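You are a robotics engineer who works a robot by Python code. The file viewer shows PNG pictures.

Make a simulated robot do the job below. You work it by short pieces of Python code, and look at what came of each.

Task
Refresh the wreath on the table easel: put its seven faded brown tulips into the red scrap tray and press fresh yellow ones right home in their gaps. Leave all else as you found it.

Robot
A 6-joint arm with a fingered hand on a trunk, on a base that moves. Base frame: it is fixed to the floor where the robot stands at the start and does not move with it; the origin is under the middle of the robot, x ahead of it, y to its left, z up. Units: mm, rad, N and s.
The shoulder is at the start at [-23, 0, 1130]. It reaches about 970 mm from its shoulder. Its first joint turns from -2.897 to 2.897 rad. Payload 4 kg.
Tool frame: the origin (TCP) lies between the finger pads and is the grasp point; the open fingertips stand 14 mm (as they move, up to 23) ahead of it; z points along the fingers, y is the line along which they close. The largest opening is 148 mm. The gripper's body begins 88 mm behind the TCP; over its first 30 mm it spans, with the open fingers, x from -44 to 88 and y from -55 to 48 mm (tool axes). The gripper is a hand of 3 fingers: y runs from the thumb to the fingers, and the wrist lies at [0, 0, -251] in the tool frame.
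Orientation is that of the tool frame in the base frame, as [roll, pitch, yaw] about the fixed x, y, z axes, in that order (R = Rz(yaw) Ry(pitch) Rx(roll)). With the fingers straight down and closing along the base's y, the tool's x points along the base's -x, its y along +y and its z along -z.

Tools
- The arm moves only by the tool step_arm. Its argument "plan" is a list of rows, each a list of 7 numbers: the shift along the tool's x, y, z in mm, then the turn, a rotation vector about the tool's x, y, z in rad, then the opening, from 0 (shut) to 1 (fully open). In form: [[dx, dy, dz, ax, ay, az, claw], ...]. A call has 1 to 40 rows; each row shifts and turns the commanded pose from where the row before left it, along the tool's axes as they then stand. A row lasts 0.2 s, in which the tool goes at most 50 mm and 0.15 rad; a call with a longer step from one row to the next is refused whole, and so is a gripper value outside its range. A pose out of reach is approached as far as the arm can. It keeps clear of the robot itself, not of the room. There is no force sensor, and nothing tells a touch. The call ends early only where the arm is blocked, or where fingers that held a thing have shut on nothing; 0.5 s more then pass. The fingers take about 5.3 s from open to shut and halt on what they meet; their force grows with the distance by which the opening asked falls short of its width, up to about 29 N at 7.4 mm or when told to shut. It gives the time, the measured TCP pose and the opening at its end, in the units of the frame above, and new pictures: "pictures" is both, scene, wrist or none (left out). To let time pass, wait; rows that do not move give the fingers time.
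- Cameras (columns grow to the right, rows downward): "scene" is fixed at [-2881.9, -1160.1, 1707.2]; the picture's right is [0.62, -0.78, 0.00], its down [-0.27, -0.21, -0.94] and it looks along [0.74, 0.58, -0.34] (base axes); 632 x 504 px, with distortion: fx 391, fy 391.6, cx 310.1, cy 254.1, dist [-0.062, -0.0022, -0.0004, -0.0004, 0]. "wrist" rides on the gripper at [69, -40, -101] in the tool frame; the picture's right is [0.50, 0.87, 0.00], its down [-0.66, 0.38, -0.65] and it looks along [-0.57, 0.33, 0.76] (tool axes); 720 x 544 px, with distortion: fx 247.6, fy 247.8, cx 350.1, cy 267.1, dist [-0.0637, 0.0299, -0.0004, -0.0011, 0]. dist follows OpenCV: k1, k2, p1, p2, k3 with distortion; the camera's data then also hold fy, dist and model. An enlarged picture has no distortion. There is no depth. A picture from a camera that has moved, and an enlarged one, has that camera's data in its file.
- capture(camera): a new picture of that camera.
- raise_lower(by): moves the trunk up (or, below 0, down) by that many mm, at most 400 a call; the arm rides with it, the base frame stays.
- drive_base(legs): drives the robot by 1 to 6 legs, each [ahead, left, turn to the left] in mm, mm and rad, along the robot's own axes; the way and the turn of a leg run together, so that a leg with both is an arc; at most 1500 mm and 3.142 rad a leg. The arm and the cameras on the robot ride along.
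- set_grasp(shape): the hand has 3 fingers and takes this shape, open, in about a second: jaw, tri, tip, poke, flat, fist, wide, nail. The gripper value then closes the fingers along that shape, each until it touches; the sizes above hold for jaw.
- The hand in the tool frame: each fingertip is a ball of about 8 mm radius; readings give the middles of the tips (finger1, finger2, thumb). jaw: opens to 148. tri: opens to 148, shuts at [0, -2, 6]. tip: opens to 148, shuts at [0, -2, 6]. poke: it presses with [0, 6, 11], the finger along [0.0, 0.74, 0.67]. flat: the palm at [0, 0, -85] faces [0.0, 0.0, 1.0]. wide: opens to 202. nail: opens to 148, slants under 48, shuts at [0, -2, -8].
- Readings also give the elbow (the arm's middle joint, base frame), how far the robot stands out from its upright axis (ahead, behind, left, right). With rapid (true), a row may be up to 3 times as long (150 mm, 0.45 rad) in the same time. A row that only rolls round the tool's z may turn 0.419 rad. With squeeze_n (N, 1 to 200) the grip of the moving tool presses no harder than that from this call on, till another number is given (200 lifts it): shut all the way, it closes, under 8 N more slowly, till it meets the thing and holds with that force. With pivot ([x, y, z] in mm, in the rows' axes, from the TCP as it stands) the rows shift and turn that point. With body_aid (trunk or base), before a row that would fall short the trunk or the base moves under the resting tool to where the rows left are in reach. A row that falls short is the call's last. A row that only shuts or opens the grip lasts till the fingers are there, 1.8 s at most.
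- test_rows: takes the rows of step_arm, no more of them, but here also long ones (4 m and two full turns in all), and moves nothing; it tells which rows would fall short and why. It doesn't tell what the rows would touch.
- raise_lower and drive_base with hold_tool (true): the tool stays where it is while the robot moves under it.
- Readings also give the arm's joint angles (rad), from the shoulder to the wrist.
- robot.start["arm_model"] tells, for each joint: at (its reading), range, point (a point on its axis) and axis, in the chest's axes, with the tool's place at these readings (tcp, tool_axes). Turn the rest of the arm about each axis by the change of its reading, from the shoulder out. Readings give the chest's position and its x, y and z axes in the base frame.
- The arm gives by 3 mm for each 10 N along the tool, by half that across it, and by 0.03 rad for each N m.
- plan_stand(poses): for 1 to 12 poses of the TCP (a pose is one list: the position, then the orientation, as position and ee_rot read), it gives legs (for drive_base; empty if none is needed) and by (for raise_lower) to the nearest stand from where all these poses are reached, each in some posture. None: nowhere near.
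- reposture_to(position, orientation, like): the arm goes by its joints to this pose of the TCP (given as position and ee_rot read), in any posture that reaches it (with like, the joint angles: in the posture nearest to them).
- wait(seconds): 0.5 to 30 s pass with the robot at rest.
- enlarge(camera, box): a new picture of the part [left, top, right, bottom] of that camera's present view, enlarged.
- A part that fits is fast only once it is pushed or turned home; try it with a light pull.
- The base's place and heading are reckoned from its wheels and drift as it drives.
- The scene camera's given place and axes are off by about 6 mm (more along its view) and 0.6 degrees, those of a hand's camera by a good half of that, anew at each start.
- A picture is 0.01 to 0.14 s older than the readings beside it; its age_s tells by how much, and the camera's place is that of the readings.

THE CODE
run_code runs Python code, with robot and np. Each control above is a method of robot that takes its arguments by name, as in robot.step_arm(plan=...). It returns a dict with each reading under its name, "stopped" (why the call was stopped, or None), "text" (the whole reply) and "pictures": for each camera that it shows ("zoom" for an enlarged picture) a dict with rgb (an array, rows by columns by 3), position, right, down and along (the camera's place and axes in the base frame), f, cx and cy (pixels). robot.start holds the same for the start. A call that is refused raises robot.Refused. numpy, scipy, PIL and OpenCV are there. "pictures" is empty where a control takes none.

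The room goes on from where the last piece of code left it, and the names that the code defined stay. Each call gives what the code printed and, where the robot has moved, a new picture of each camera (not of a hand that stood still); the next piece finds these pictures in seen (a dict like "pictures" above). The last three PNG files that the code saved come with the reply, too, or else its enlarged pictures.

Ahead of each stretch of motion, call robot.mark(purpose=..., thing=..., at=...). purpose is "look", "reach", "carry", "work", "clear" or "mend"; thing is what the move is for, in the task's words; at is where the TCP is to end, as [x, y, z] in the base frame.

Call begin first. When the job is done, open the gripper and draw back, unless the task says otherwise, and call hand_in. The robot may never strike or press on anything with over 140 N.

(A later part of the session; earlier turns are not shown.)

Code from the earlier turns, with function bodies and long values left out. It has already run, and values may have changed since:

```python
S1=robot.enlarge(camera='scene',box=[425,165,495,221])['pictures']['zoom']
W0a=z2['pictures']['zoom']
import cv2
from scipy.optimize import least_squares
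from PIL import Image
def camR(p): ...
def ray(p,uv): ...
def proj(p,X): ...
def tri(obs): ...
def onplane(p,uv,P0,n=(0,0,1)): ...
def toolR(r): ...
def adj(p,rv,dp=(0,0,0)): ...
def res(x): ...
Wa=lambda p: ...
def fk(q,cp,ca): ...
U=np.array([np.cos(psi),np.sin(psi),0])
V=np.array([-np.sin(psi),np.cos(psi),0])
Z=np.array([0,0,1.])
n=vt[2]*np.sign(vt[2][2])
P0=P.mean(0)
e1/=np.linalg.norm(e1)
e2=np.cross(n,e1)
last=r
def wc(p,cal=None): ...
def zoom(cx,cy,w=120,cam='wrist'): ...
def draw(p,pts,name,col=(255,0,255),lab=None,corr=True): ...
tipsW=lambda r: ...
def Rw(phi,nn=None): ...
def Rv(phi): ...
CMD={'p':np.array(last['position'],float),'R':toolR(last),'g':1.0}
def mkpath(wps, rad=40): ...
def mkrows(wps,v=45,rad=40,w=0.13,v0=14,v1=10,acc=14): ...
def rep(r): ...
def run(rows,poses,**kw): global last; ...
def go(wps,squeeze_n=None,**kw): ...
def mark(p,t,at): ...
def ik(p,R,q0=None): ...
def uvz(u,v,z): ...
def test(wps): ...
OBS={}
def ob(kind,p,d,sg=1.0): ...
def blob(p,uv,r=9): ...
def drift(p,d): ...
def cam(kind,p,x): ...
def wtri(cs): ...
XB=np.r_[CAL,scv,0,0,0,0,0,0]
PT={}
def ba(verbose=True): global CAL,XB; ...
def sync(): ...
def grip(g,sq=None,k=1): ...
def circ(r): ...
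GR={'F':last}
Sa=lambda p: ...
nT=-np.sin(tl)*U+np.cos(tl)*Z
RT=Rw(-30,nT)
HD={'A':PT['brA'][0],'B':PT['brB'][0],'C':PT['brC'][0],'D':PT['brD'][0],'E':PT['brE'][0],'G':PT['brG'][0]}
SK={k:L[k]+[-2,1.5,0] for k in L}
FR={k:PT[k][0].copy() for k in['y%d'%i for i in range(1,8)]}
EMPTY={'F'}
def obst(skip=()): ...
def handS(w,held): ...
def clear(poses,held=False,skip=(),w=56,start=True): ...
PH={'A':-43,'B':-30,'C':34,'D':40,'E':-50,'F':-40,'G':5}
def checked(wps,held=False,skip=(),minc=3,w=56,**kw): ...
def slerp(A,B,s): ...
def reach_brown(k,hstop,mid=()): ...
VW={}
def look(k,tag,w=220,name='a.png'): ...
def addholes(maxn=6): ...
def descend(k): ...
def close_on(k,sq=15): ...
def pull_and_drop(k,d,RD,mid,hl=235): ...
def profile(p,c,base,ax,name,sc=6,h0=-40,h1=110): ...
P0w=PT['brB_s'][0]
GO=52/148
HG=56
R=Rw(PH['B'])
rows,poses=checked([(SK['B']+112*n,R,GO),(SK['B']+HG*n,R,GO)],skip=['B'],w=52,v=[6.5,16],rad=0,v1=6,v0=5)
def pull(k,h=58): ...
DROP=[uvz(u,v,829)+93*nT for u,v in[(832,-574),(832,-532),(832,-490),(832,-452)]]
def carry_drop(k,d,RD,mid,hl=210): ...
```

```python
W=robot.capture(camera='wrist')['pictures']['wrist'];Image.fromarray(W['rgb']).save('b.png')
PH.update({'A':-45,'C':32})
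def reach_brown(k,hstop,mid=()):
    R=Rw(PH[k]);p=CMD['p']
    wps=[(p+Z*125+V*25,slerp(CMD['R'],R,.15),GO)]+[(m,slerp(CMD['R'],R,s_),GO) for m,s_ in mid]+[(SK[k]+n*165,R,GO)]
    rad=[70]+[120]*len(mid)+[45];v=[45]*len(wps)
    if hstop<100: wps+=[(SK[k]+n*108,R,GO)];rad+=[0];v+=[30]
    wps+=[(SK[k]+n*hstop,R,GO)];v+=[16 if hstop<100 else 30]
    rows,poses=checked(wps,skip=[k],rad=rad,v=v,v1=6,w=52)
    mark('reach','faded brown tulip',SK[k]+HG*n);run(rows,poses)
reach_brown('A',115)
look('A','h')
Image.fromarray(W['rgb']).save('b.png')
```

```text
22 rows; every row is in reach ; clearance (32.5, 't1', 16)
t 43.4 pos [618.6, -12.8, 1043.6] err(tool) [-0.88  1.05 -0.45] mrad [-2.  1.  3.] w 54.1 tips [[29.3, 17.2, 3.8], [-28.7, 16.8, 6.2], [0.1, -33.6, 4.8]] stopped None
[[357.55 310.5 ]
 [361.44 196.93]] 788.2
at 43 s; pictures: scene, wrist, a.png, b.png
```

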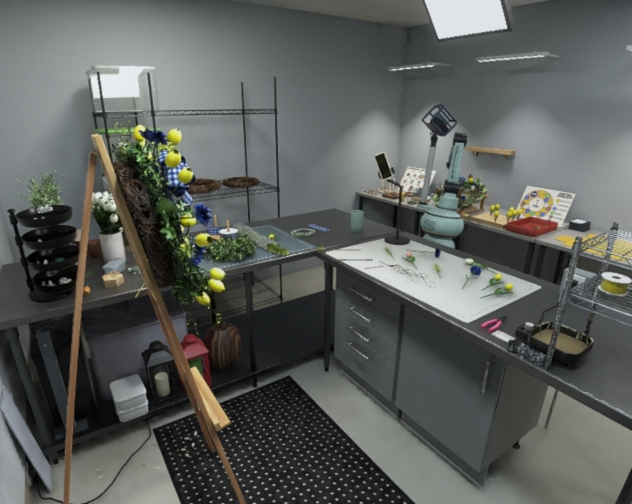

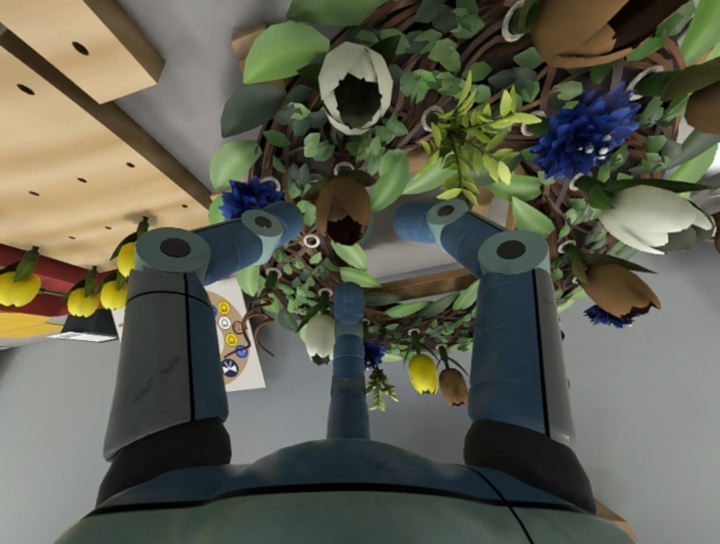

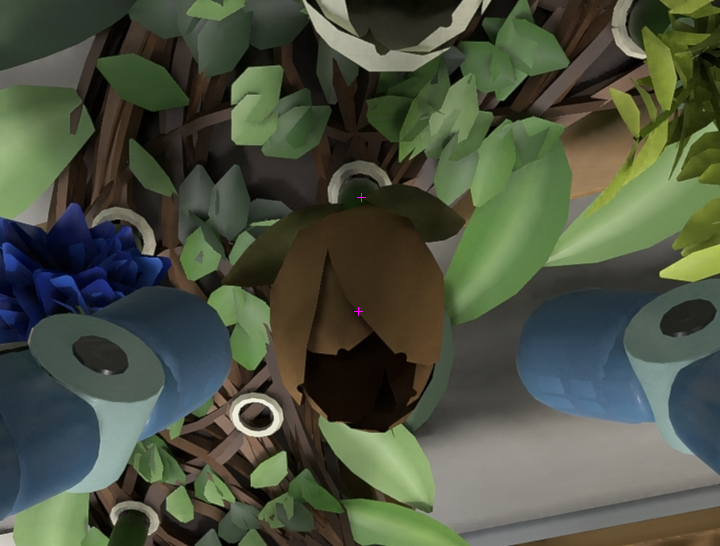

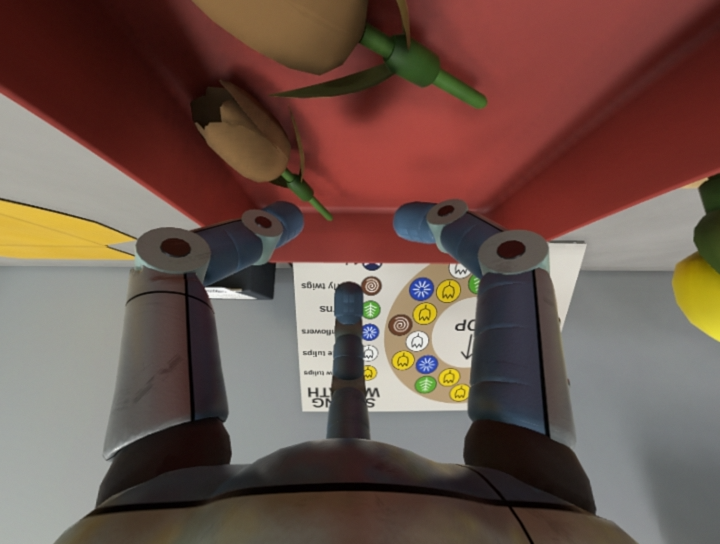

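```python
ob('w',VW['Ah'],{'brA_s':(359,191),'brB_s':(256,415),'brA':(358,317)},2.5);ob('s',S1,{'brA_s':(294,321)},1.5)
addholes()
VW['Ah2']=zoom(600,90,240)
ba(False)
SK['A']=PT['brA_s'][0];HD['A']=SK['A']+65*n;print(PT['brA_s'],PT['brA'][0]-HD['A'])
def descend(k,off=0):
    sync();R=Rw(PH[k])
    rows,poses=checked([(SK[k]+off+100*n,R,GO),(SK[k]+off+HG*n,R,GO)],skip=[k],v=[16,16],rad=8,v1=6,v0=10,w=52);run(rows,poses)
descend('A',e2*1.0);look('A','g')
close_on('A',20);pull('A')
draw(VW['Ah2'],[SK['C'],SK['D'],SK['c2'],SK['wl']],'c.png')
```

```text
[('h04', array([2.8, 0.4])), ('h12', array([2.6, 0.4])), ('h13', array([2.7, 0.5])), ('h14', array([1.9, 0.7]))]
cal [-0.04  4.86 -2.19] [ 0.65 -0.73  2.94] sd [1.31 1.19 1.82] [0.5  0.66 1.43] drift [-4.08 -0.61] 0.5584334454325406 cost 24.628067050387358
(array([660.97, -27.24, 937.77]), np.float64(0.061610097909492303)) [ 2.45 -0.83  0.79]
5 rows; every row is in reach ; clearance (12.1, 'c1', 4)
t 44.9 pos [639.9, -20.5, 990.3] err(tool) [-0.17  0.22 -0.98] mrad [-9. 10.  5.] w 52.4 tips [[27.5, 17.2, 5.4], [-28.7, 16.8, 6.2], [0.1, -33.6, 4.8]] stopped None
[[358.92 333.35]
 [358.21 135.82]] 794.2
t 46.5 pos [642.9, -20.4, 988.2] err(tool) [-0.68  2.14  2.1 ] mrad [-4.  3.  4.] w 33.8 tips [[19.5, 13.0, 4.5], [-19.8, 12.3, 5.6], [-0.2, -24.3, 5.8]] stopped None
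(array([ 0.09, -0.6 ,  5.3 ]), np.float64(23.70296212616209), array([644.44, -21.24, 983.16]))
t 48.3 pos [618.5, -12.9, 1042.1] err(tool) [0.03 1.05 0.47] mrad [-5.  0.  3.] w 34.0 tips [[21.5, 12.6, 4.5], [-19.8, 12.3, 5.6], [-0.2, -24.3, 5.8]] stopped None
(array([ 0.94, -0.14,  5.3 ]), np.float64(24.186309911490422), array([ 620.09,  -12.79, 1036.96]))
[329.96 227.24]
at 48 s; pictures: scene, wrist, a.png, b.png, c.png
```

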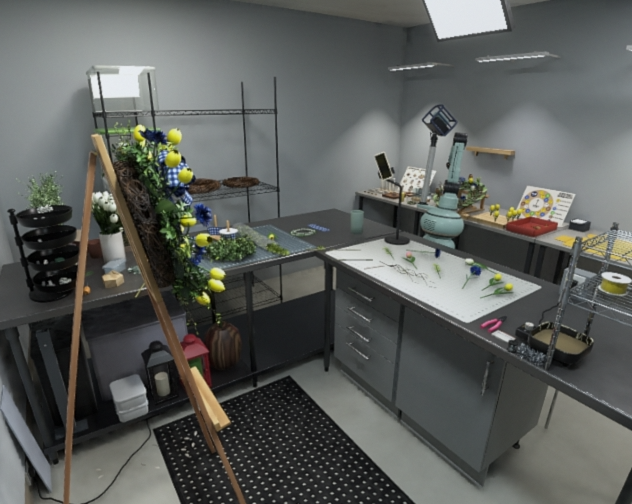

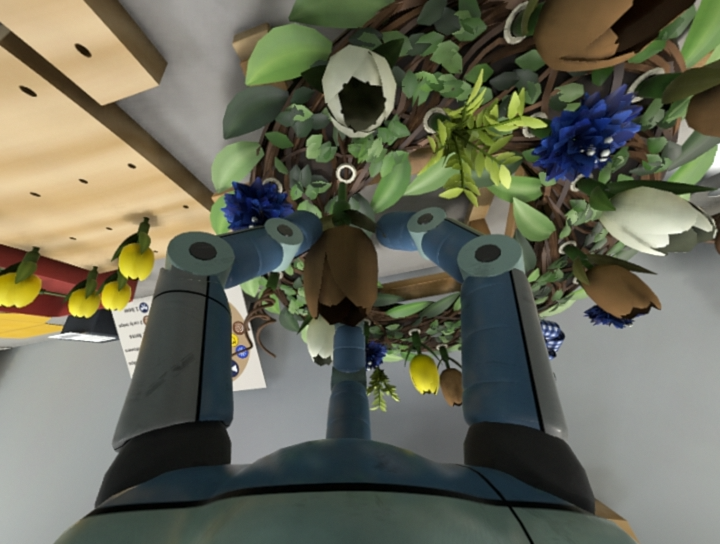

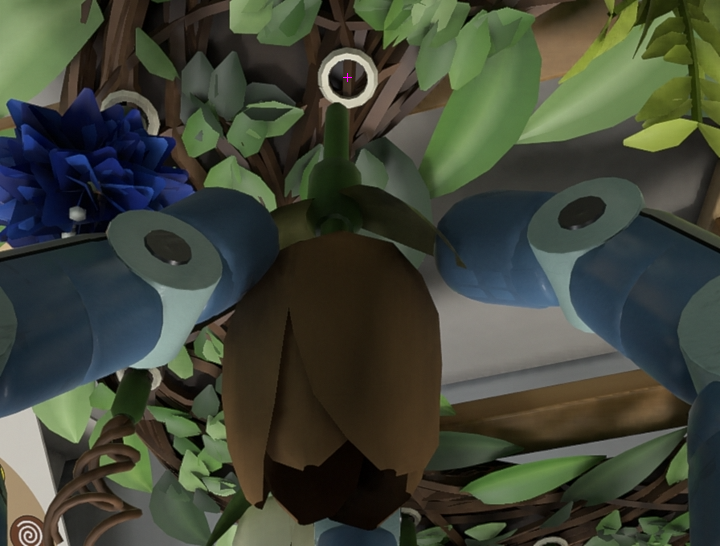

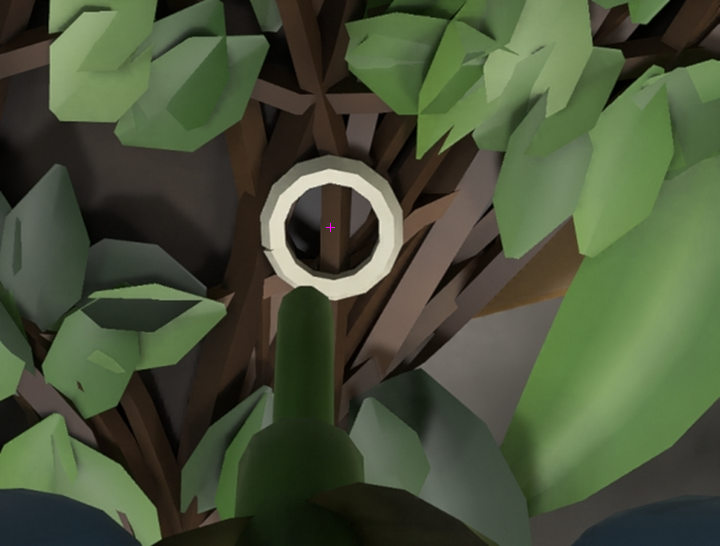

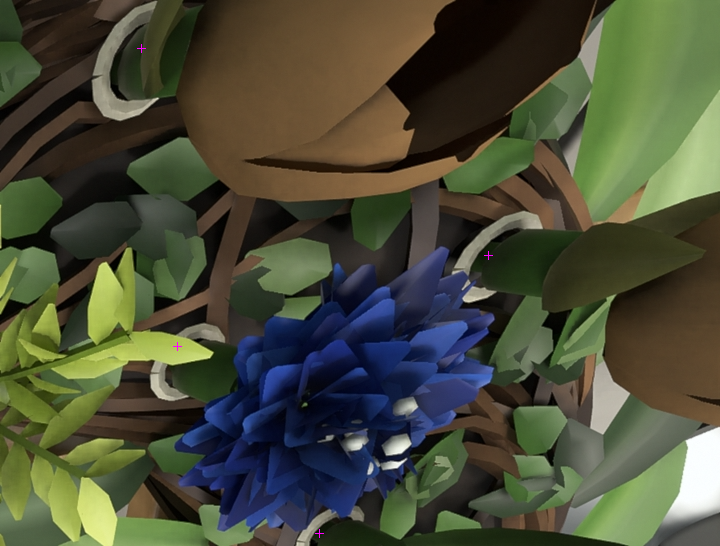

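```python
ob('w',VW['Ap2'],{'brA_s':(332,227.5)},1.5)
ob('w',VW['Ah2'],{'brC_s':(143,58),'brD_s':(498,256),'c2_s':(188,362)},4);ob('s',S1,{'c2_s':(174,297)},1.5)
ba(False)
SK['C']=PT['brC_s'][0];SK['c2']=PT['c2_s'][0];SK['D']=onplane(wc(VW['Ah2']),(498,256),SK['C'],n)
for k in 'CD': HD[k]=SK[k]+65*n;print(SK[k],PT['br'+k][0]-HD[k])
for k in 'CD': print(k,[round(clear([(SK[k]+n*h,Rw(ph),0) for h in(75,56)],skip=[k],start=False,w=52)[0]) for ph in range(10,61,5)])
carry_drop('A',DROP[2],RT,[(uvz(610,-20,1150),.3),(uvz(760,-410,1080),.9)],hl=215)
VW['At']=robot.capture(camera='wrist')['pictures']['wrist']
reach_brown('C',115,[(uvz(640,-60,1125),.5)])
look('C','h');Image.fromarray(VW['At']['rgb']).save('b.png')
```

```text
cal [-0.21  4.86 -2.15] [ 0.65 -0.75  3.07] sd [1.27 1.19 1.81] [0.51 0.66 1.41] drift [-4.06 -0.7 ] 0.6490080310471084 cost 24.828931800654633
[648.56 115.25 910.5 ] [ 0.13 -4.21  1.6 ]
[726.82 184.9  934.41] [-0.6  -3.55  0.84]
C [4, 6, 9, 12, 15, 11, 7, 4, 1, -1, -3]
D [-1, 0, 1, 3, 6, 8, 11, 7, 3, 0, -4]
23 rows; every row is in reach ; clearance (33.1, 't1', 5)
t 53.4 pos [595.3, -700.3, 904.7] err(tool) [-0.42  0.6  -0.09] mrad [ 6. -3.  2.] w 35.2 tips [[20.4, 11.3, 4.2], [-19.9, 10.2, 4.9], [-0.2, -24.3, 5.8]] stopped None
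t 54.5 pos [595.3, -700.2, 904.8] err(tool) [-0.4   0.7  -0.19] mrad [ 6. -3.  2.] w 52.4 tips [[29.3, 16.7, 5.7], [-28.7, 15.6, 5.0], [-0.1, -33.9, 6.2]] stopped None
24 rows; every row is in reach ; clearance (36.1, 'f1', 23)
t 59.9 pos [600.1, 130.3, 1017.9] err(tool) [ 2.23  0.98 -3.77] mrad [-3. -4. -1.] w 52.9 tips [[30.5, 17.0, 5.9], [-28.7, 15.6, 5.0], [-0.1, -33.9, 6.2]] stopped None
[[359.34 309.89]
 [361.69 196.56]] 788.2
at 60 s; pictures: scene, wrist, a.png, b.png
```

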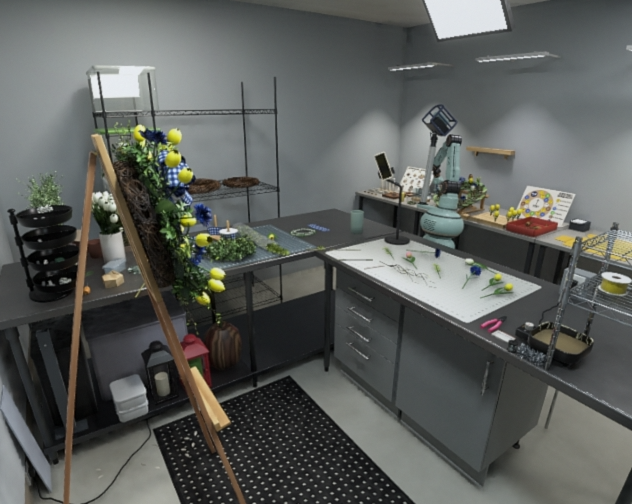

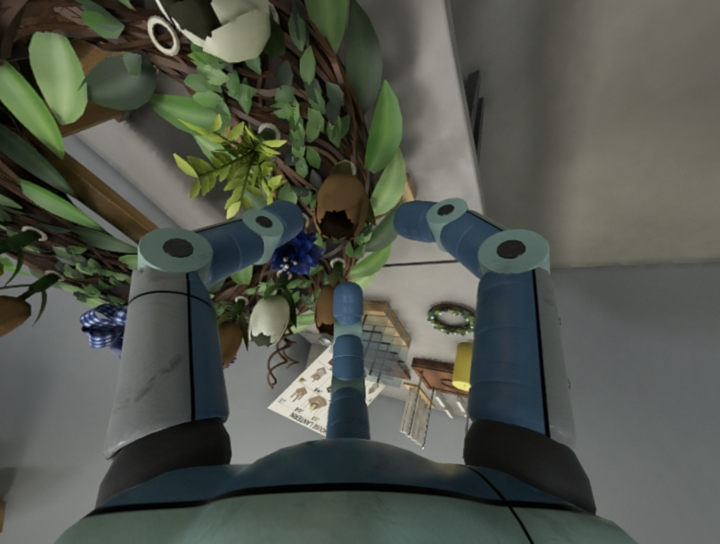

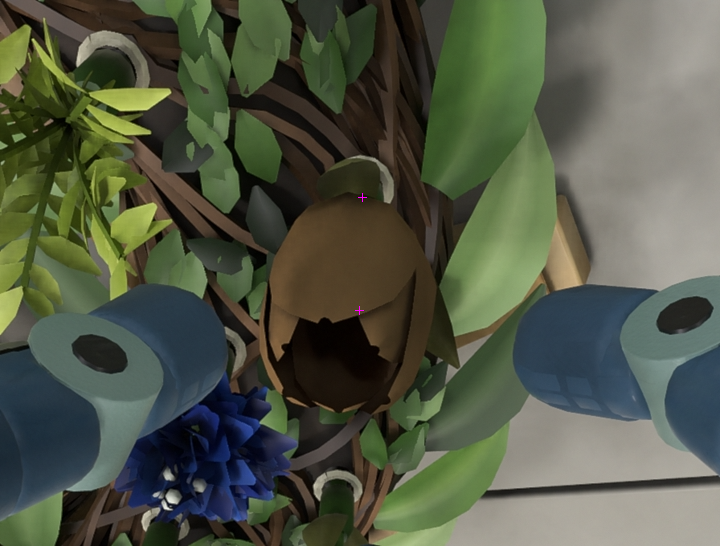

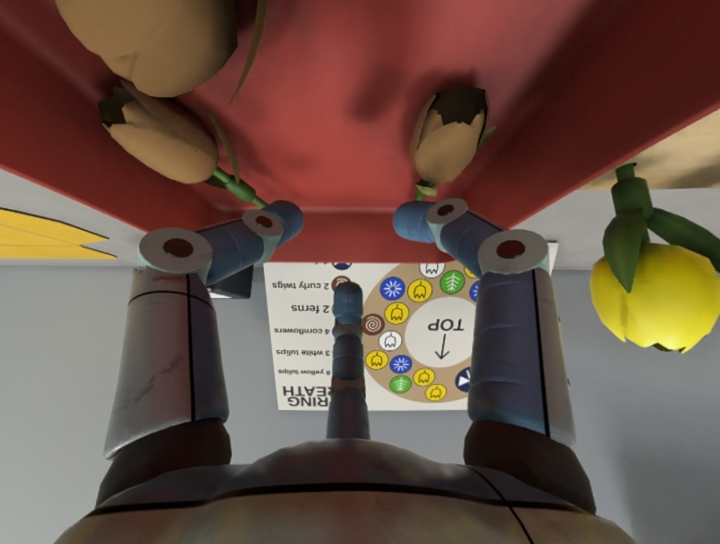

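```python
def ringfit(p,X0,c=None,rad=7.0,span=6):
    # find the white ring near X0 by matching in the wreath's plane
    c=wc(p) if c is None else c;sc=8
    yy,xx=np.mgrid[-18:18:1/sc,-18:18:1/sc]
    uv=proj(c,(X0+xx[...,None]*e1+yy[...,None]*e2).reshape(-1,3)).reshape(*xx.shape,2).astype(np.float32)
    im=cv2.remap(np.ascontiguousarray(p['rgb']),uv[...,0],uv[...,1],cv2.INTER_LINEAR).astype(np.float32)
    mn,mx=im.min(2),im.max(2);wht=((mn>85)&(mn>.74*mx)&(im[...,1]>=im[...,0]*.95)).astype(np.float32)
    ty,tx=np.mgrid[-10.5:10.51:1/sc,-10.5:10.51:1/sc];rr=np.hypot(tx,ty)
    t=np.where(abs(rr-rad)<1.55,1,np.where(abs(rr-rad)<3.1,-1,0)).astype(np.float32)
    m=cv2.matchTemplate(wht,t,cv2.TM_CCORR)/(t>0).sum();m=cv2.GaussianBlur(m,(0,0),1.5);i,j=np.unravel_index(m.argmax(),m.shape)
    dx,dy=j/sc-7.5,i/sc-7.5;X=X0+dx*e1+dy*e2
    return X,proj(c,X),float(m.max())
def seering(k,add=True,w=110):
    W=robot.capture(camera='wrist')['pictures']['wrist']
    z=zoom(*proj(wc(W),SK[k]),w);X,uv,sc=ringfit(z,SK[k]);d=X-SK[k]
    print('ring',k,np.array([d@e1,d@e2]),'score %.2f'%sc,uv)
    if add and sc>.35: ob('w',z,{'br%s_s'%k:uv},2)
    return z,X,sc
for key,k in(('Ap2','A'),('Bp2','B'),('Ch','C'),('Ch','D'),('Ah','A'),('Ag','A')): print(key,k,ringfit(VW[key],SK[k]))
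z,X,sc=seering('A')
ob('w',VW['Ch'],{'brC_s':(363,186),'brC':(347,303),'brD_s':(337,487)},3)
VW['Ch2']=zoom(260,320,200)
ba(False)
SK['C']=PT['brC_s'][0];SK['D']=PT['brD_s'][0]
for k in 'CD': HD[k]=SK[k]+65*n;print(PT['br%s_s'%k],PT['br'+k][0]-HD[k])
print(onplane(wc(VW['Ch']),(347,299),HD['C'],n)-HD['C'])
draw(VW['Ch2'],[SK['t2'],SK['t2']+100*n,SK['E'],SK['wl'],SK['D']],'a.png')
```

```text
Ap2 A (array([661.44, -27.26, 937.98]), array([332.04, 230.35]), 0.7897603201940137)
Bp2 B (array([697.01, -93.53, 962.39]), array([343.89, 252.89]), 0.8504801931078748)
Ch C (array([646.46, 113.55, 909.83]), array([363.02, 186.38]), 0.1841817867819011)
Ch D (array([725.34, 183.27, 934.  ]), array([337.44, 488.34]), 0.5198498573417588)
Ah A (array([661.19, -27.31, 937.87]), array([359.28, 191.52]), 0.1925667355338159)
Ag A (array([660.49, -28.  , 937.67]), array([353.9 , 135.55]), 0.21298288433382043)
ring A [ 0.37 -0.25] score 0.81 [356.24 241.88]
cal [-0.58  4.51 -3.09] [ 0.42 -0.81  3.44] sd [1.1  1.07 1.48] [0.4  0.63 0.79] drift [-4.43 -1.1 ] 0.7569850639906658 cost 26.353256581268212
(array([646.82, 113.63, 910.84]), np.float64(0.7370534756459441)) [ 2.7  -1.62  0.37]
(array([722.74, 181.49, 936.35]), np.float64(0.4407376367776853)) [ 3.46 -0.49 -1.43]
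[ 1.33 -2.24  0.87]
at 60 s; pictures: a.png
```

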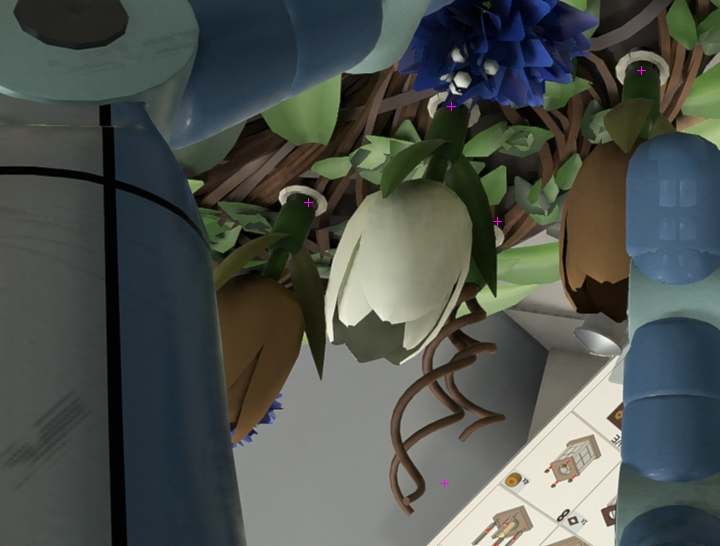

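```python
ob('w',VW['Ch2'],{'brE_s':(303,202)},2.5)
PH['C']=31
descend('C',np.array([1.2,-1.5,.6]));look('C','g')
close_on('C',20);pull('C');seering('C')
draw(VW['Cp'],[SK['C']],'a.png');draw(VW['Cg'],[SK['C']],'b.png')
```

```text
5 rows; every row is in reach ; clearance (14.5, 'f1', 4)
t 61.3 pos [623.2, 124.7, 966.2] err(tool) [-0.    5.04 -5.35] mrad [29. -4.  0.] w 50.5 tips [[30.5, 17.0, 5.9], [-28.7, 15.6, 5.0], [0.5, -29.0, 5.0]] stopped None
[[353.88 332.09]
 [369.18 141.57]] 793.9
t 62.9 pos [624.6, 121.3, 965.5] err(tool) [-0.15  1.71 -3.64] mrad [27. -4.  0.] w 32.0 tips [[18.9, 12.5, 6.5], [-18.5, 10.7, 6.2], [1.1, -22.0, 5.6]] stopped None
(array([0.76, 0.02, 6.1 ]), np.float64(22.021315683324545), array([626.34, 120.22, 959.71]))
t 64.9 pos [605.1, 125.7, 1015.1] err(tool) [-1.03 -0.76  1.  ] mrad [-1. -3. -4.] w 32.5 tips [[19.7, 10.4, 5.0], [-19.1, 10.7, 5.7], [0.3, -23.6, 5.2]] stopped None
(array([ 0.21, -1.01,  5.3 ]), np.float64(22.585901734364842), array([ 607.18,  124.02, 1010.41]))
[381.99 238.46]
ring C [1.   1.25] score 0.82 [348.35 275.97]
at 65 s; pictures: scene, wrist, a.png, b.png
```

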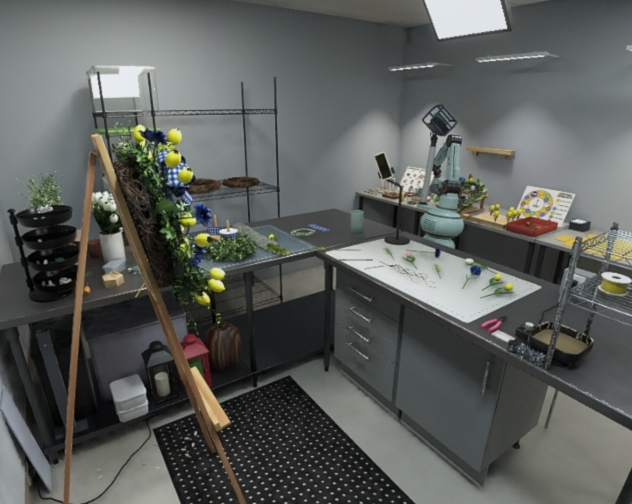

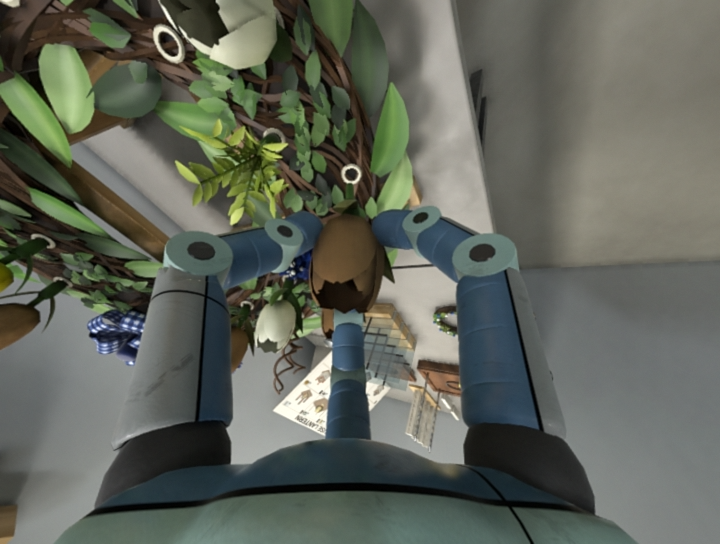

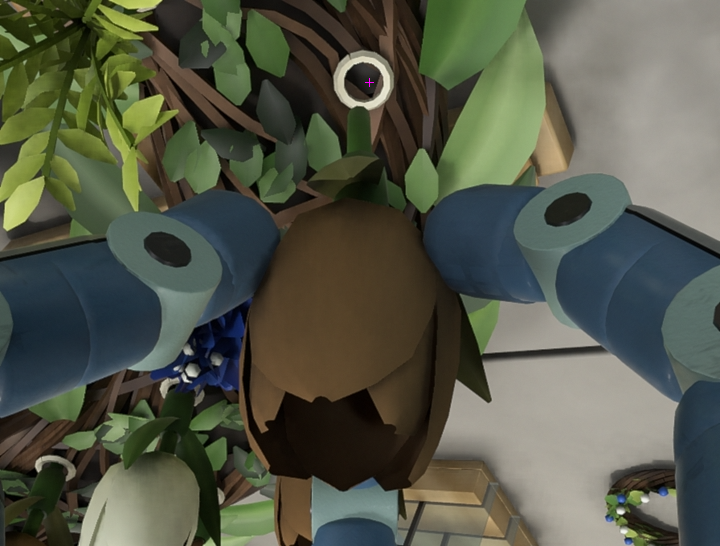

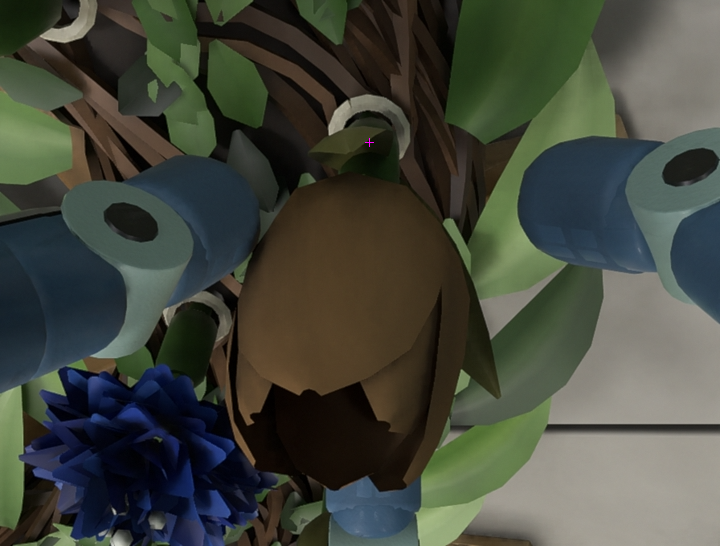

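```python
VW['Cf']=zoom(235,175,170)
R=Rw(PH['C']);Hs=handS(52,False);pts=SK['C']+np.array([1.2,-1.5,.6])+61*n+Hs[18:27,:3]@R.T
SK['f1']=onplane(wc(VW['Ch']),(113,68),SK['C'],n);print(SK['f1'],(SK['f1']-P0)@e1,(SK['f1']-P0)@e2)
ax=[SK['f1']+h*n for h in(0,30,60,90)]
draw(VW['Cf'],list(pts)+ax,'a.png')
draw(VW['Ah'],list(pts)+ax,'b.png')
draw(cam('w0',W0a,XB),list(pts)+ax,'c.png',corr=False)
```

```text
[665.41  50.68 927.33] -61.39689084270384 -71.2073628387422
at 65 s; pictures: a.png, b.png, c.png
```

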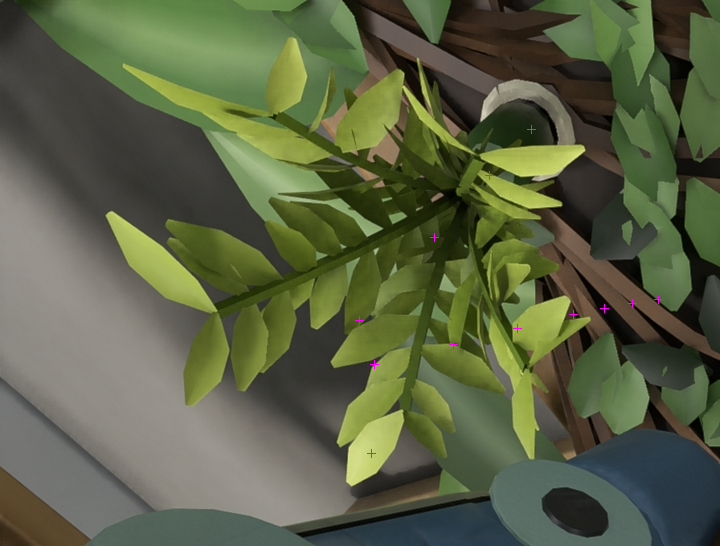

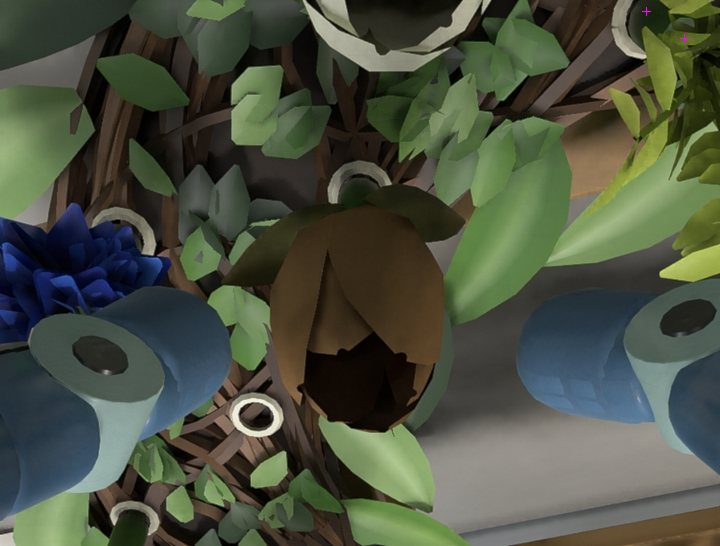

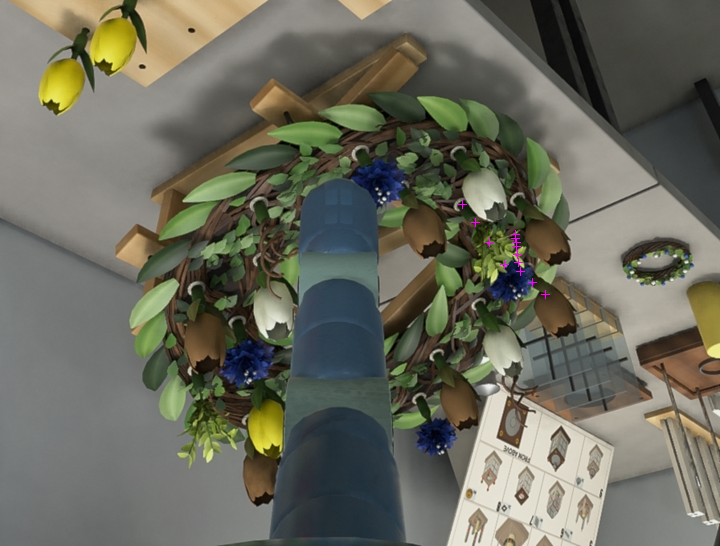

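```python
ba(False)
for k in 'ABCDEF': SK[k]=PT['br%s_s'%k][0]
SK['c3']=onplane(wc(VW['Bh3']),(256,333),SK['B'],n);SK['wl']=onplane(wc(VW['Ch2']),(450,106),SK['B'],n)
q={k:np.array([(X-P0)@e1,(X-P0)@e2]) for k,X in SK.items()}
out=['wb','c1','t1','F','G','D','C'];inn=['A','B','wr','c4','yel','E','wl','c2','f1']
s_=least_squares(lambda x:[np.linalg.norm(q[k]-x[:2])-x[2] for k in out]+[np.linalg.norm(q[k]-x[:2])-x[3] for k in inn],[-60,70,190,140]);print(s_.x)
for k in sorted(q,key=lambda k:np.arctan2(*(q[k]-s_.x[:2])[::-1])): print(k,round(np.linalg.norm(q[k]-s_.x[:2]),1),round(np.degrees(np.arctan2(*(q[k]-s_.x[:2])[::-1])),1),round((SK[k]-P0)@n,1))
WC=P0+s_.x[0]*e1+s_.x[1]*e2+n;RO,RI=s_.x[2:]
```

```text
cal [-0.52  4.61 -2.62] [ 0.43 -0.72  3.56] sd [1.09 1.03 1.39] [0.4  0.63 0.79] drift [-4.2  -1.02] 0.60913783516329 cost 28.08357382555893
[-61.25  69.3  188.76 140.67]
t2 187.1 -168.9 1.0
wl 139.3 -155.5 1.3
D 188.4 -139.3 1.6
c2 140.4 -124.4 -1.8
C 187.8 -106.6 0.7
f1 140.5 -90.1 0.3
wb 191.2 -73.7 2.8
A 140.2 -57.3 1.3
c1 187.6 -41.6 -0.2
B 140.7 -24.4 1.3
t1 188.8 -8.5 1.5
wr 140.6 8.8 -0.6
F 190.3 24.6 0.8
c4 140.4 40.8 0.5
f2 188.5 57.2 0.5
yel 140.6 73.6 1.4
G 187.2 89.7 2.1
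bow 174.6 122.6 1.0
c3 187.9 155.0 1.3
E 143.3 170.7 -1.0
at 65 s; pictures: none, as the robot has not moved
```

```python
order=['G','yel','f2','c4','F','wr','t1','B','c1','A','wb','f1','C','c2','D','wl','t2','E','c3']
PAT={k:WC+(RO if i%2==0 else RI)*(np.cos(np.radians(89.9-i*360/22))*e1+np.sin(np.radians(89.9-i*360/22))*e2) for i,k in enumerate(order)}
for k in order:
    if k not in 'ABCDF': SK[k]=PAT[k]
for k in 'ABCDEFG': HD[k]=SK[k]+65*n
def obst(skip=()):
    S=[]
    tul=[(10,6),(25,6),(52,15),(60,17.5),(68,17.5),(75,14)]
    for k,X in SK.items():
        if k in EMPTY or k in skip: continue
        pr={'c':[(15,6),(35,8),(48,23)],'f':[(15,6),(50,18),(65,22),(78,22)],'t':[(15,6),(45,16),(65,16),(90,17)],'b':[(25,55)]}.get(k[0],tul)
        S+=[(k,X+n*h,r) for h,r in pr]
    for k,X in FR.items():
        if k in EMPTY or k in skip: continue
        S+=[(k,X+Z*(h-63),r) for h,r in tul]
    return S
print(list(range(-70,51,10)))
for k in 'ABCDEFG':
    print(k,[round(clear([(SK[k]+n*h,Rw(ph),0) for h in(90,75,56)],skip=[k],start=False,w=52)[0]) for ph in range(-70,51,10)])
d=uvz(835,-500,829)+96*nT
carry_drop('C',d,RT,[(uvz(590,20,1140),.45),(uvz(760,-410,1080),.9)],hl=225)
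VW['Ct']=robot.capture(camera='wrist')['pictures']['wrist'];Image.fromarray(VW['Ct']['rgb']).save('b.png')
```

```text
[-70, -60, -50, -40, -30, -20, -10, 0, 10, 20, 30, 40, 50]
A [7, 0, -5, -6, -2, 0, -2, -5, -7, -5, 0, 8, 7]
B [-3, 1, 6, 3, 4, 9, 12, 2, -7, -14, -17, -12, -3]
C [-12, -4, 4, 6, 1, -3, -4, -3, -2, -10, -16, -17, -12]
D [5, -2, -7, -8, -4, 2, 0, -2, -2, 1, 5, 11, 5]
E [6, 11, 9, -1, -10, -16, -15, -9, -1, 2, 4, 3, 6]
F [-2, -1, 3, 8, 9, 2, -4, -6, -5, 1, 2, -1, -2]
G [-2, -7, -8, -4, 3, 10, 14, 18, 24, 20, 13, 5, -2]
27 rows; every row is in reach ; clearance (19.7, 'f1', 4)
t 70.7 pos [595.0, -710.2, 907.2] err(tool) [-1.24  1.6   0.71] mrad [-4.  1. -1.] w 33.5 tips [[20.4, 11.2, 5.2], [-19.1, 10.7, 5.7], [-0.5, -23.7, 5.3]] stopped None
t 71.7 pos [594.9, -710.2, 907.6] err(tool) [-1.39  1.66  0.33] mrad [-4.  1. -1.] w 52.0 tips [[29.8, 16.3, 5.9], [-28.7, 15.8, 6.1], [-0.3, -33.2, 5.6]] stopped None
at 72 s; pictures: scene, wrist, b.png
```

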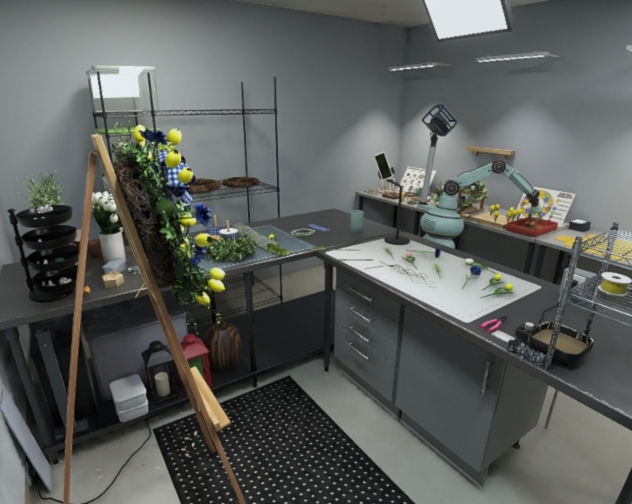

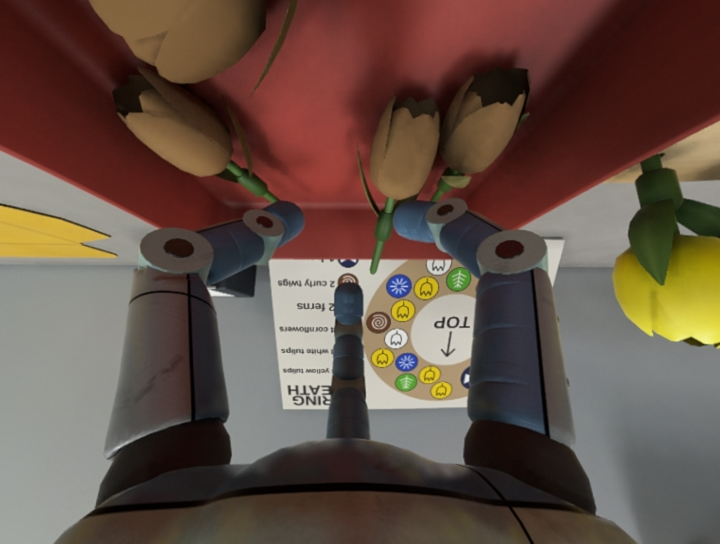

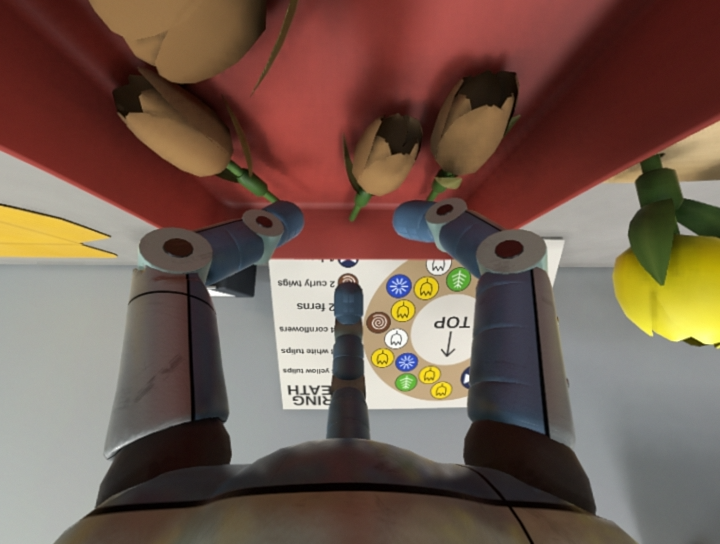

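```python
W=robot.capture(camera='wrist')['pictures']['wrist']
for uv in[(180,15),(175,125),(405,145),(485,120)]:
    X=onplane(wc(W),uv,840);print(X@U,X@V)
PH.update({'D':40,'E':-57,'G':10})
reach_brown('D',118,[(uvz(660,-60,1140),.5)])
look('D','h');Image.fromarray(W['rgb']).save('b.png')
z,X,sc=seering('C');z,X,sc=seering('D')
def footprint(k,name='c.png',h=HG):
    W=robot.capture(camera='wrist')['pictures']['wrist'];z=zoom(350,215,330)
    Hs=handS(52,False);pts=SK[k]+h*n+Hs[:27,:3]@Rw(PH[k]).T
    draw(z,list(pts[[0,3,6,9,12,15,18,21,24]]),name)
footprint('D');draw(VW['Dh'],[HD['D'],SK['D']],'a.png');Image.fromarray(W['rgb']).save('b.png')
```

```text
721.7283979375225 -556.192451117416
767.522160705704 -590.1817353448797
782.1446963950841 -467.0033309234178
762.7633725305024 -430.22333530293616
26 rows; every row is in reach ; clearance (35.5, 'wl', 25)
t 77.7 pos [678.7, 197.3, 1041.3] err(tool) [-0.48  0.88  2.31] mrad [-0.  4.  7.] w 52.0 tips [[29.4, 17.2, 6.5], [-29.6, 16.9, 6.7], [-0.3, -33.2, 5.6]] stopped None
[[358.14 309.84]
 [358.78 194.71]] 788.5
ring C [ 0.25 -1.  ] score 0.51 [367.17  28.28]
ring D [ 1.62 -1.25] score 0.17 [362.85 259.23]
at 78 s; pictures: scene, wrist, c.png, a.png, b.png
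```

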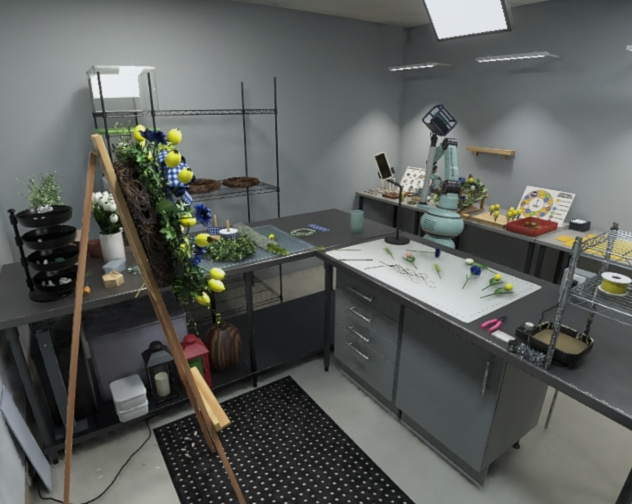

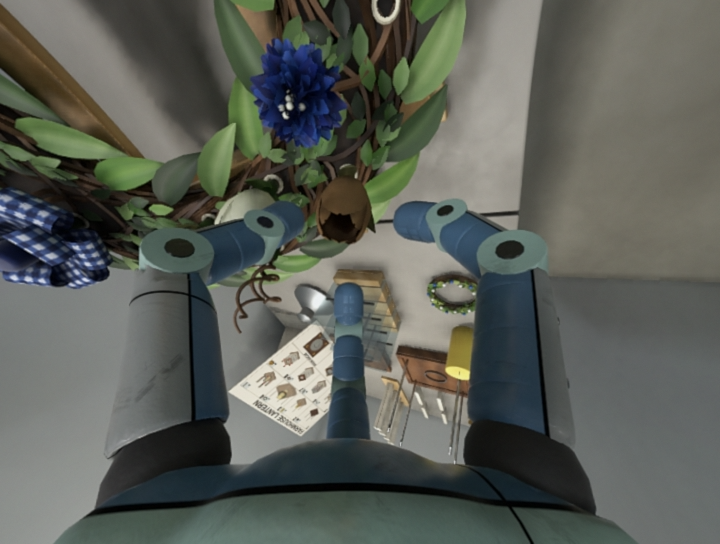

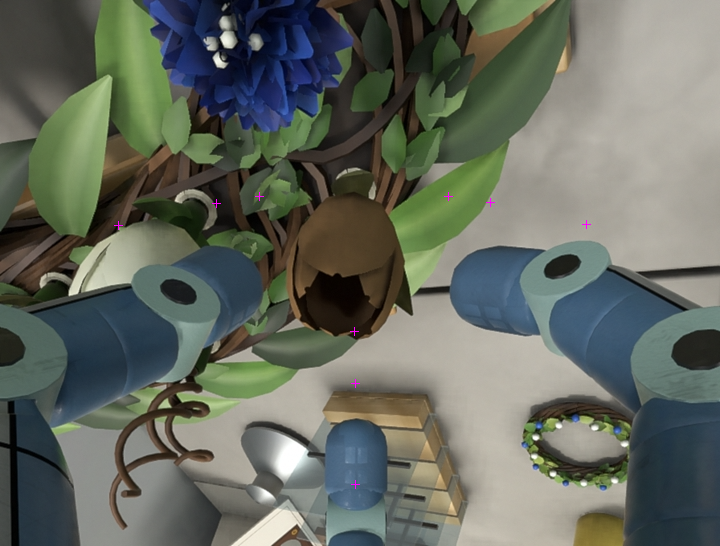

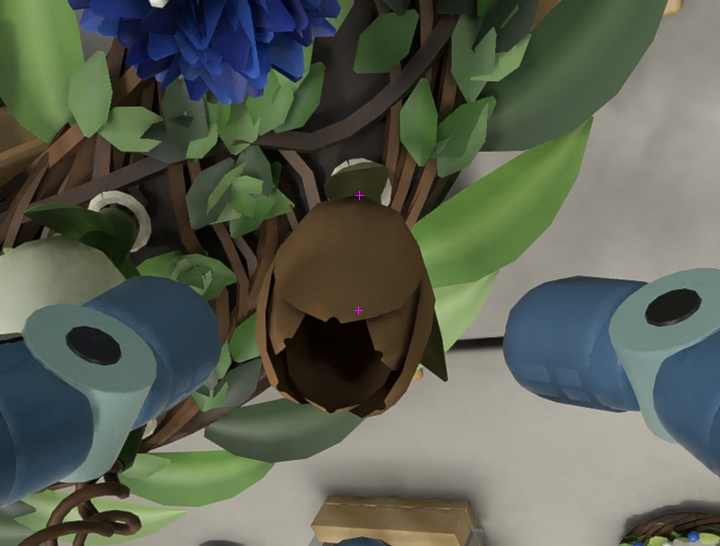

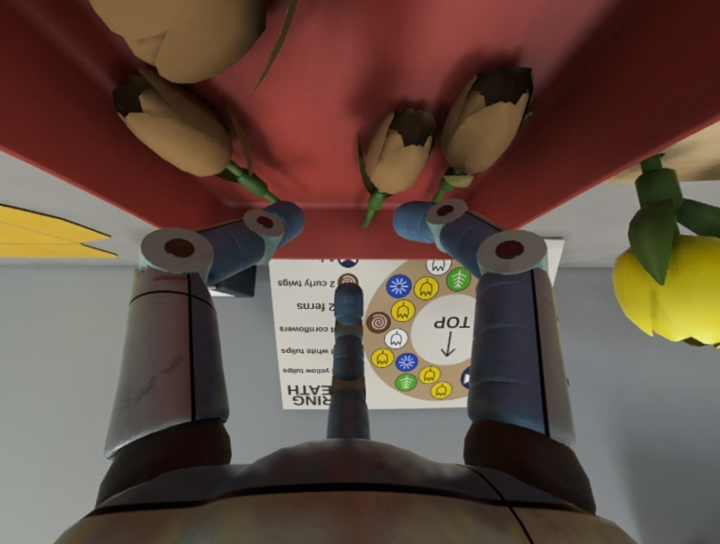

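```python
ob('w',VW['Dh'],{'brD_s':(360,189)},3)
SK['D']=onplane(wc(VW['Dh']),(360,189),WC,n);HD['D']=SK['D']+65*n;print(SK['D'],PAT['D'])
descend('D',e2*1.0+e1*.3);look('D','g')
close_on('D',20);pull('D');seering('D')
draw(VW['Dp'],[SK['D']],'a.png');draw(VW['Dg'],[SK['D']],'b.png')
```

```text
[722.87 181.04 934.91] [723.38 182.   935.  ]
5 rows; every row is in reach ; clearance (10.0, 'c2', 4)
t 79.2 pos [702.9, 186.0, 986.2] err(tool) [-0.27 -1.58  0.79] mrad [-2.  4. -4.] w 52.0 tips [[29.4, 17.2, 6.5], [-29.6, 16.9, 6.7], [-0.3, -33.2, 5.6]] stopped None
[[361.18 334.98]
 [355.69 130.81]] 794.6
t 80.9 pos [703.3, 185.8, 984.5] err(tool) [-0.01 -1.44  2.53] mrad [-0.  3. -3.] w 31.2 tips [[18.5, 11.0, 5.5], [-22.1, 12.8, 4.9], [1.0, -20.2, 5.2]] stopped None
(array([-2.23,  2.12,  5.2 ]), np.float64(22.554520996526357), array([706.54, 187.97, 979.88]))
t 82.8 pos [680.0, 193.4, 1038.7] err(tool) [ 0.06 -1.18  1.04] mrad [-0.  1. -5.] w 23.1 tips [[9.6, 5.9, 2.1], [-10.3, 1.8, 0.6], [-0.4, -9.2, 1.4]] stopped None
(array([0.18, 1.28, 1.37]), np.float64(10.493134937162049), array([ 679.95,  194.31, 1037.06]))
[355.9  228.59]
ring D [-3.75  0.75] score 0.85 [366.47 304.32]
at 83 s; pictures: scene, wrist, a.png, b.png
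```

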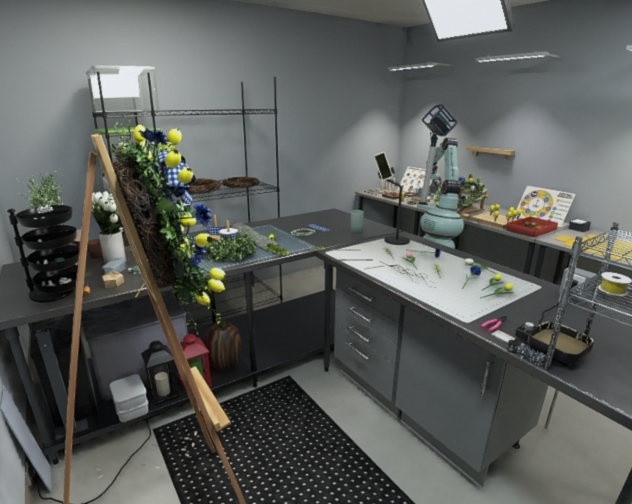

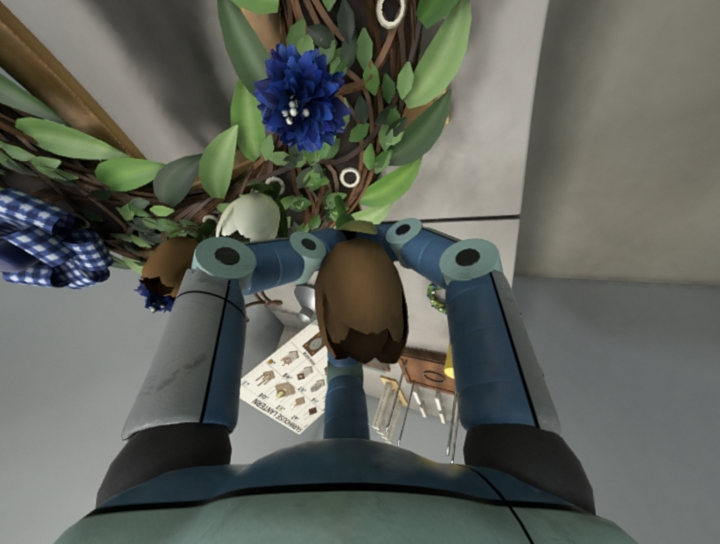

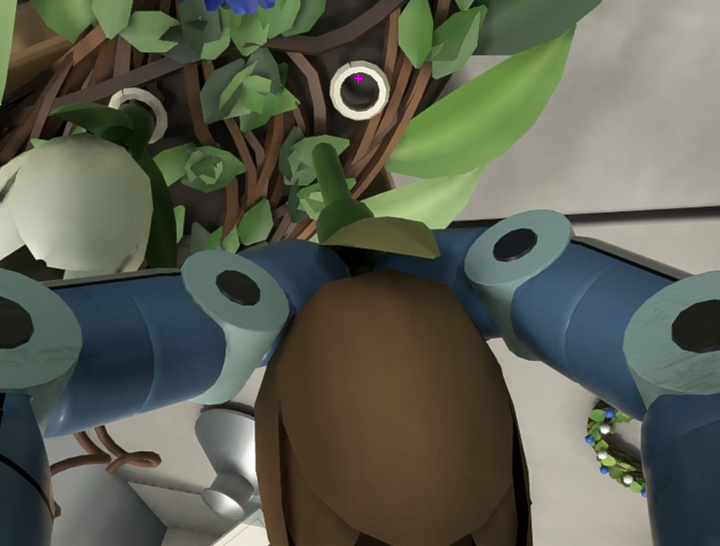

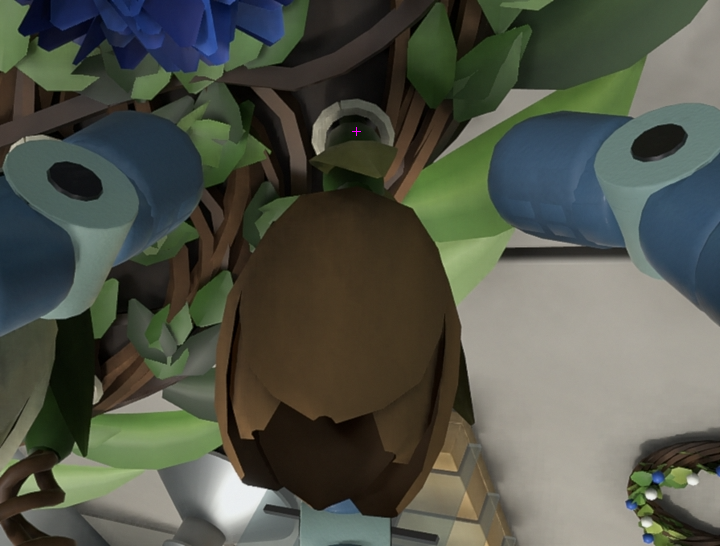

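```python
OBS['brD_s'].pop()
for k in ('C','D'): seering(k,add=False)
VW['Dq']=zoom(350,215,330)
for key in('Dh','Dg','Dc','Dp','Dq'):
    for k in('D','wl'):
        X,uv,sc=ringfit(VW[key],SK[k]);d=X-SK[k];print(key,k,round(d@e1,1),round(d@e2,1),round(sc,2),VW[key]['position'],VW[key]['age_s'])
draw(VW['Dq'],[SK['D'],SK['wl'],SK['E']],'a.png');draw(VW['Dc'],[SK['D']],'b.png')
S12=robot.enlarge(camera='scene',box=[425,165,495,221])['pictures']['zoom']
Image.fromarray(np.hstack([S1['rgb'],S12['rgb']])).save('c.png')
draw(VW['Dq'],[SK['D'],SK['wl'],SK['E']],'a.png');draw(VW['Dc'],[SK['D']],'b.png')
```

```text
ring C [-2.88 -0.62] score 0.58 [374.13  56.98]
ring D [-3.75  0.75] score 0.85 [366.47 304.32]
Dh D 0.5 -0.5 0.17 [ 593.1  145.7 1121.5] 0.095
Dh wl 0.7 0.1 0.34 [ 593.1  145.7 1121.5] 0.095
Dg D -1.1 1.3 0.23 [ 618.   135.1 1067.9] 0.083
Dg wl 1.7 1.8 0.09 [ 618.   135.1 1067.9] 0.083
Dc D -0.9 0.9 0.4 [ 619.   134.3 1065.9] 0.088
Dc wl 0.1 0.5 0.36 [ 619.   134.3 1065.9] 0.088
Dp D -3.6 0.9 0.86 [ 595.1  144.2 1118.9] 0.093
Dp wl -2.4 0.2 0.36 [ 595.1  144.2 1118.9] 0.093
Dq D -3.5 1.0 0.86 [ 595.1  144.2 1118.9] 0.093
Dq wl -2.2 0.4 0.3 [ 595.1  144.2 1118.9] 0.093
at 83 s; pictures: c.png, a.png, b.png
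```

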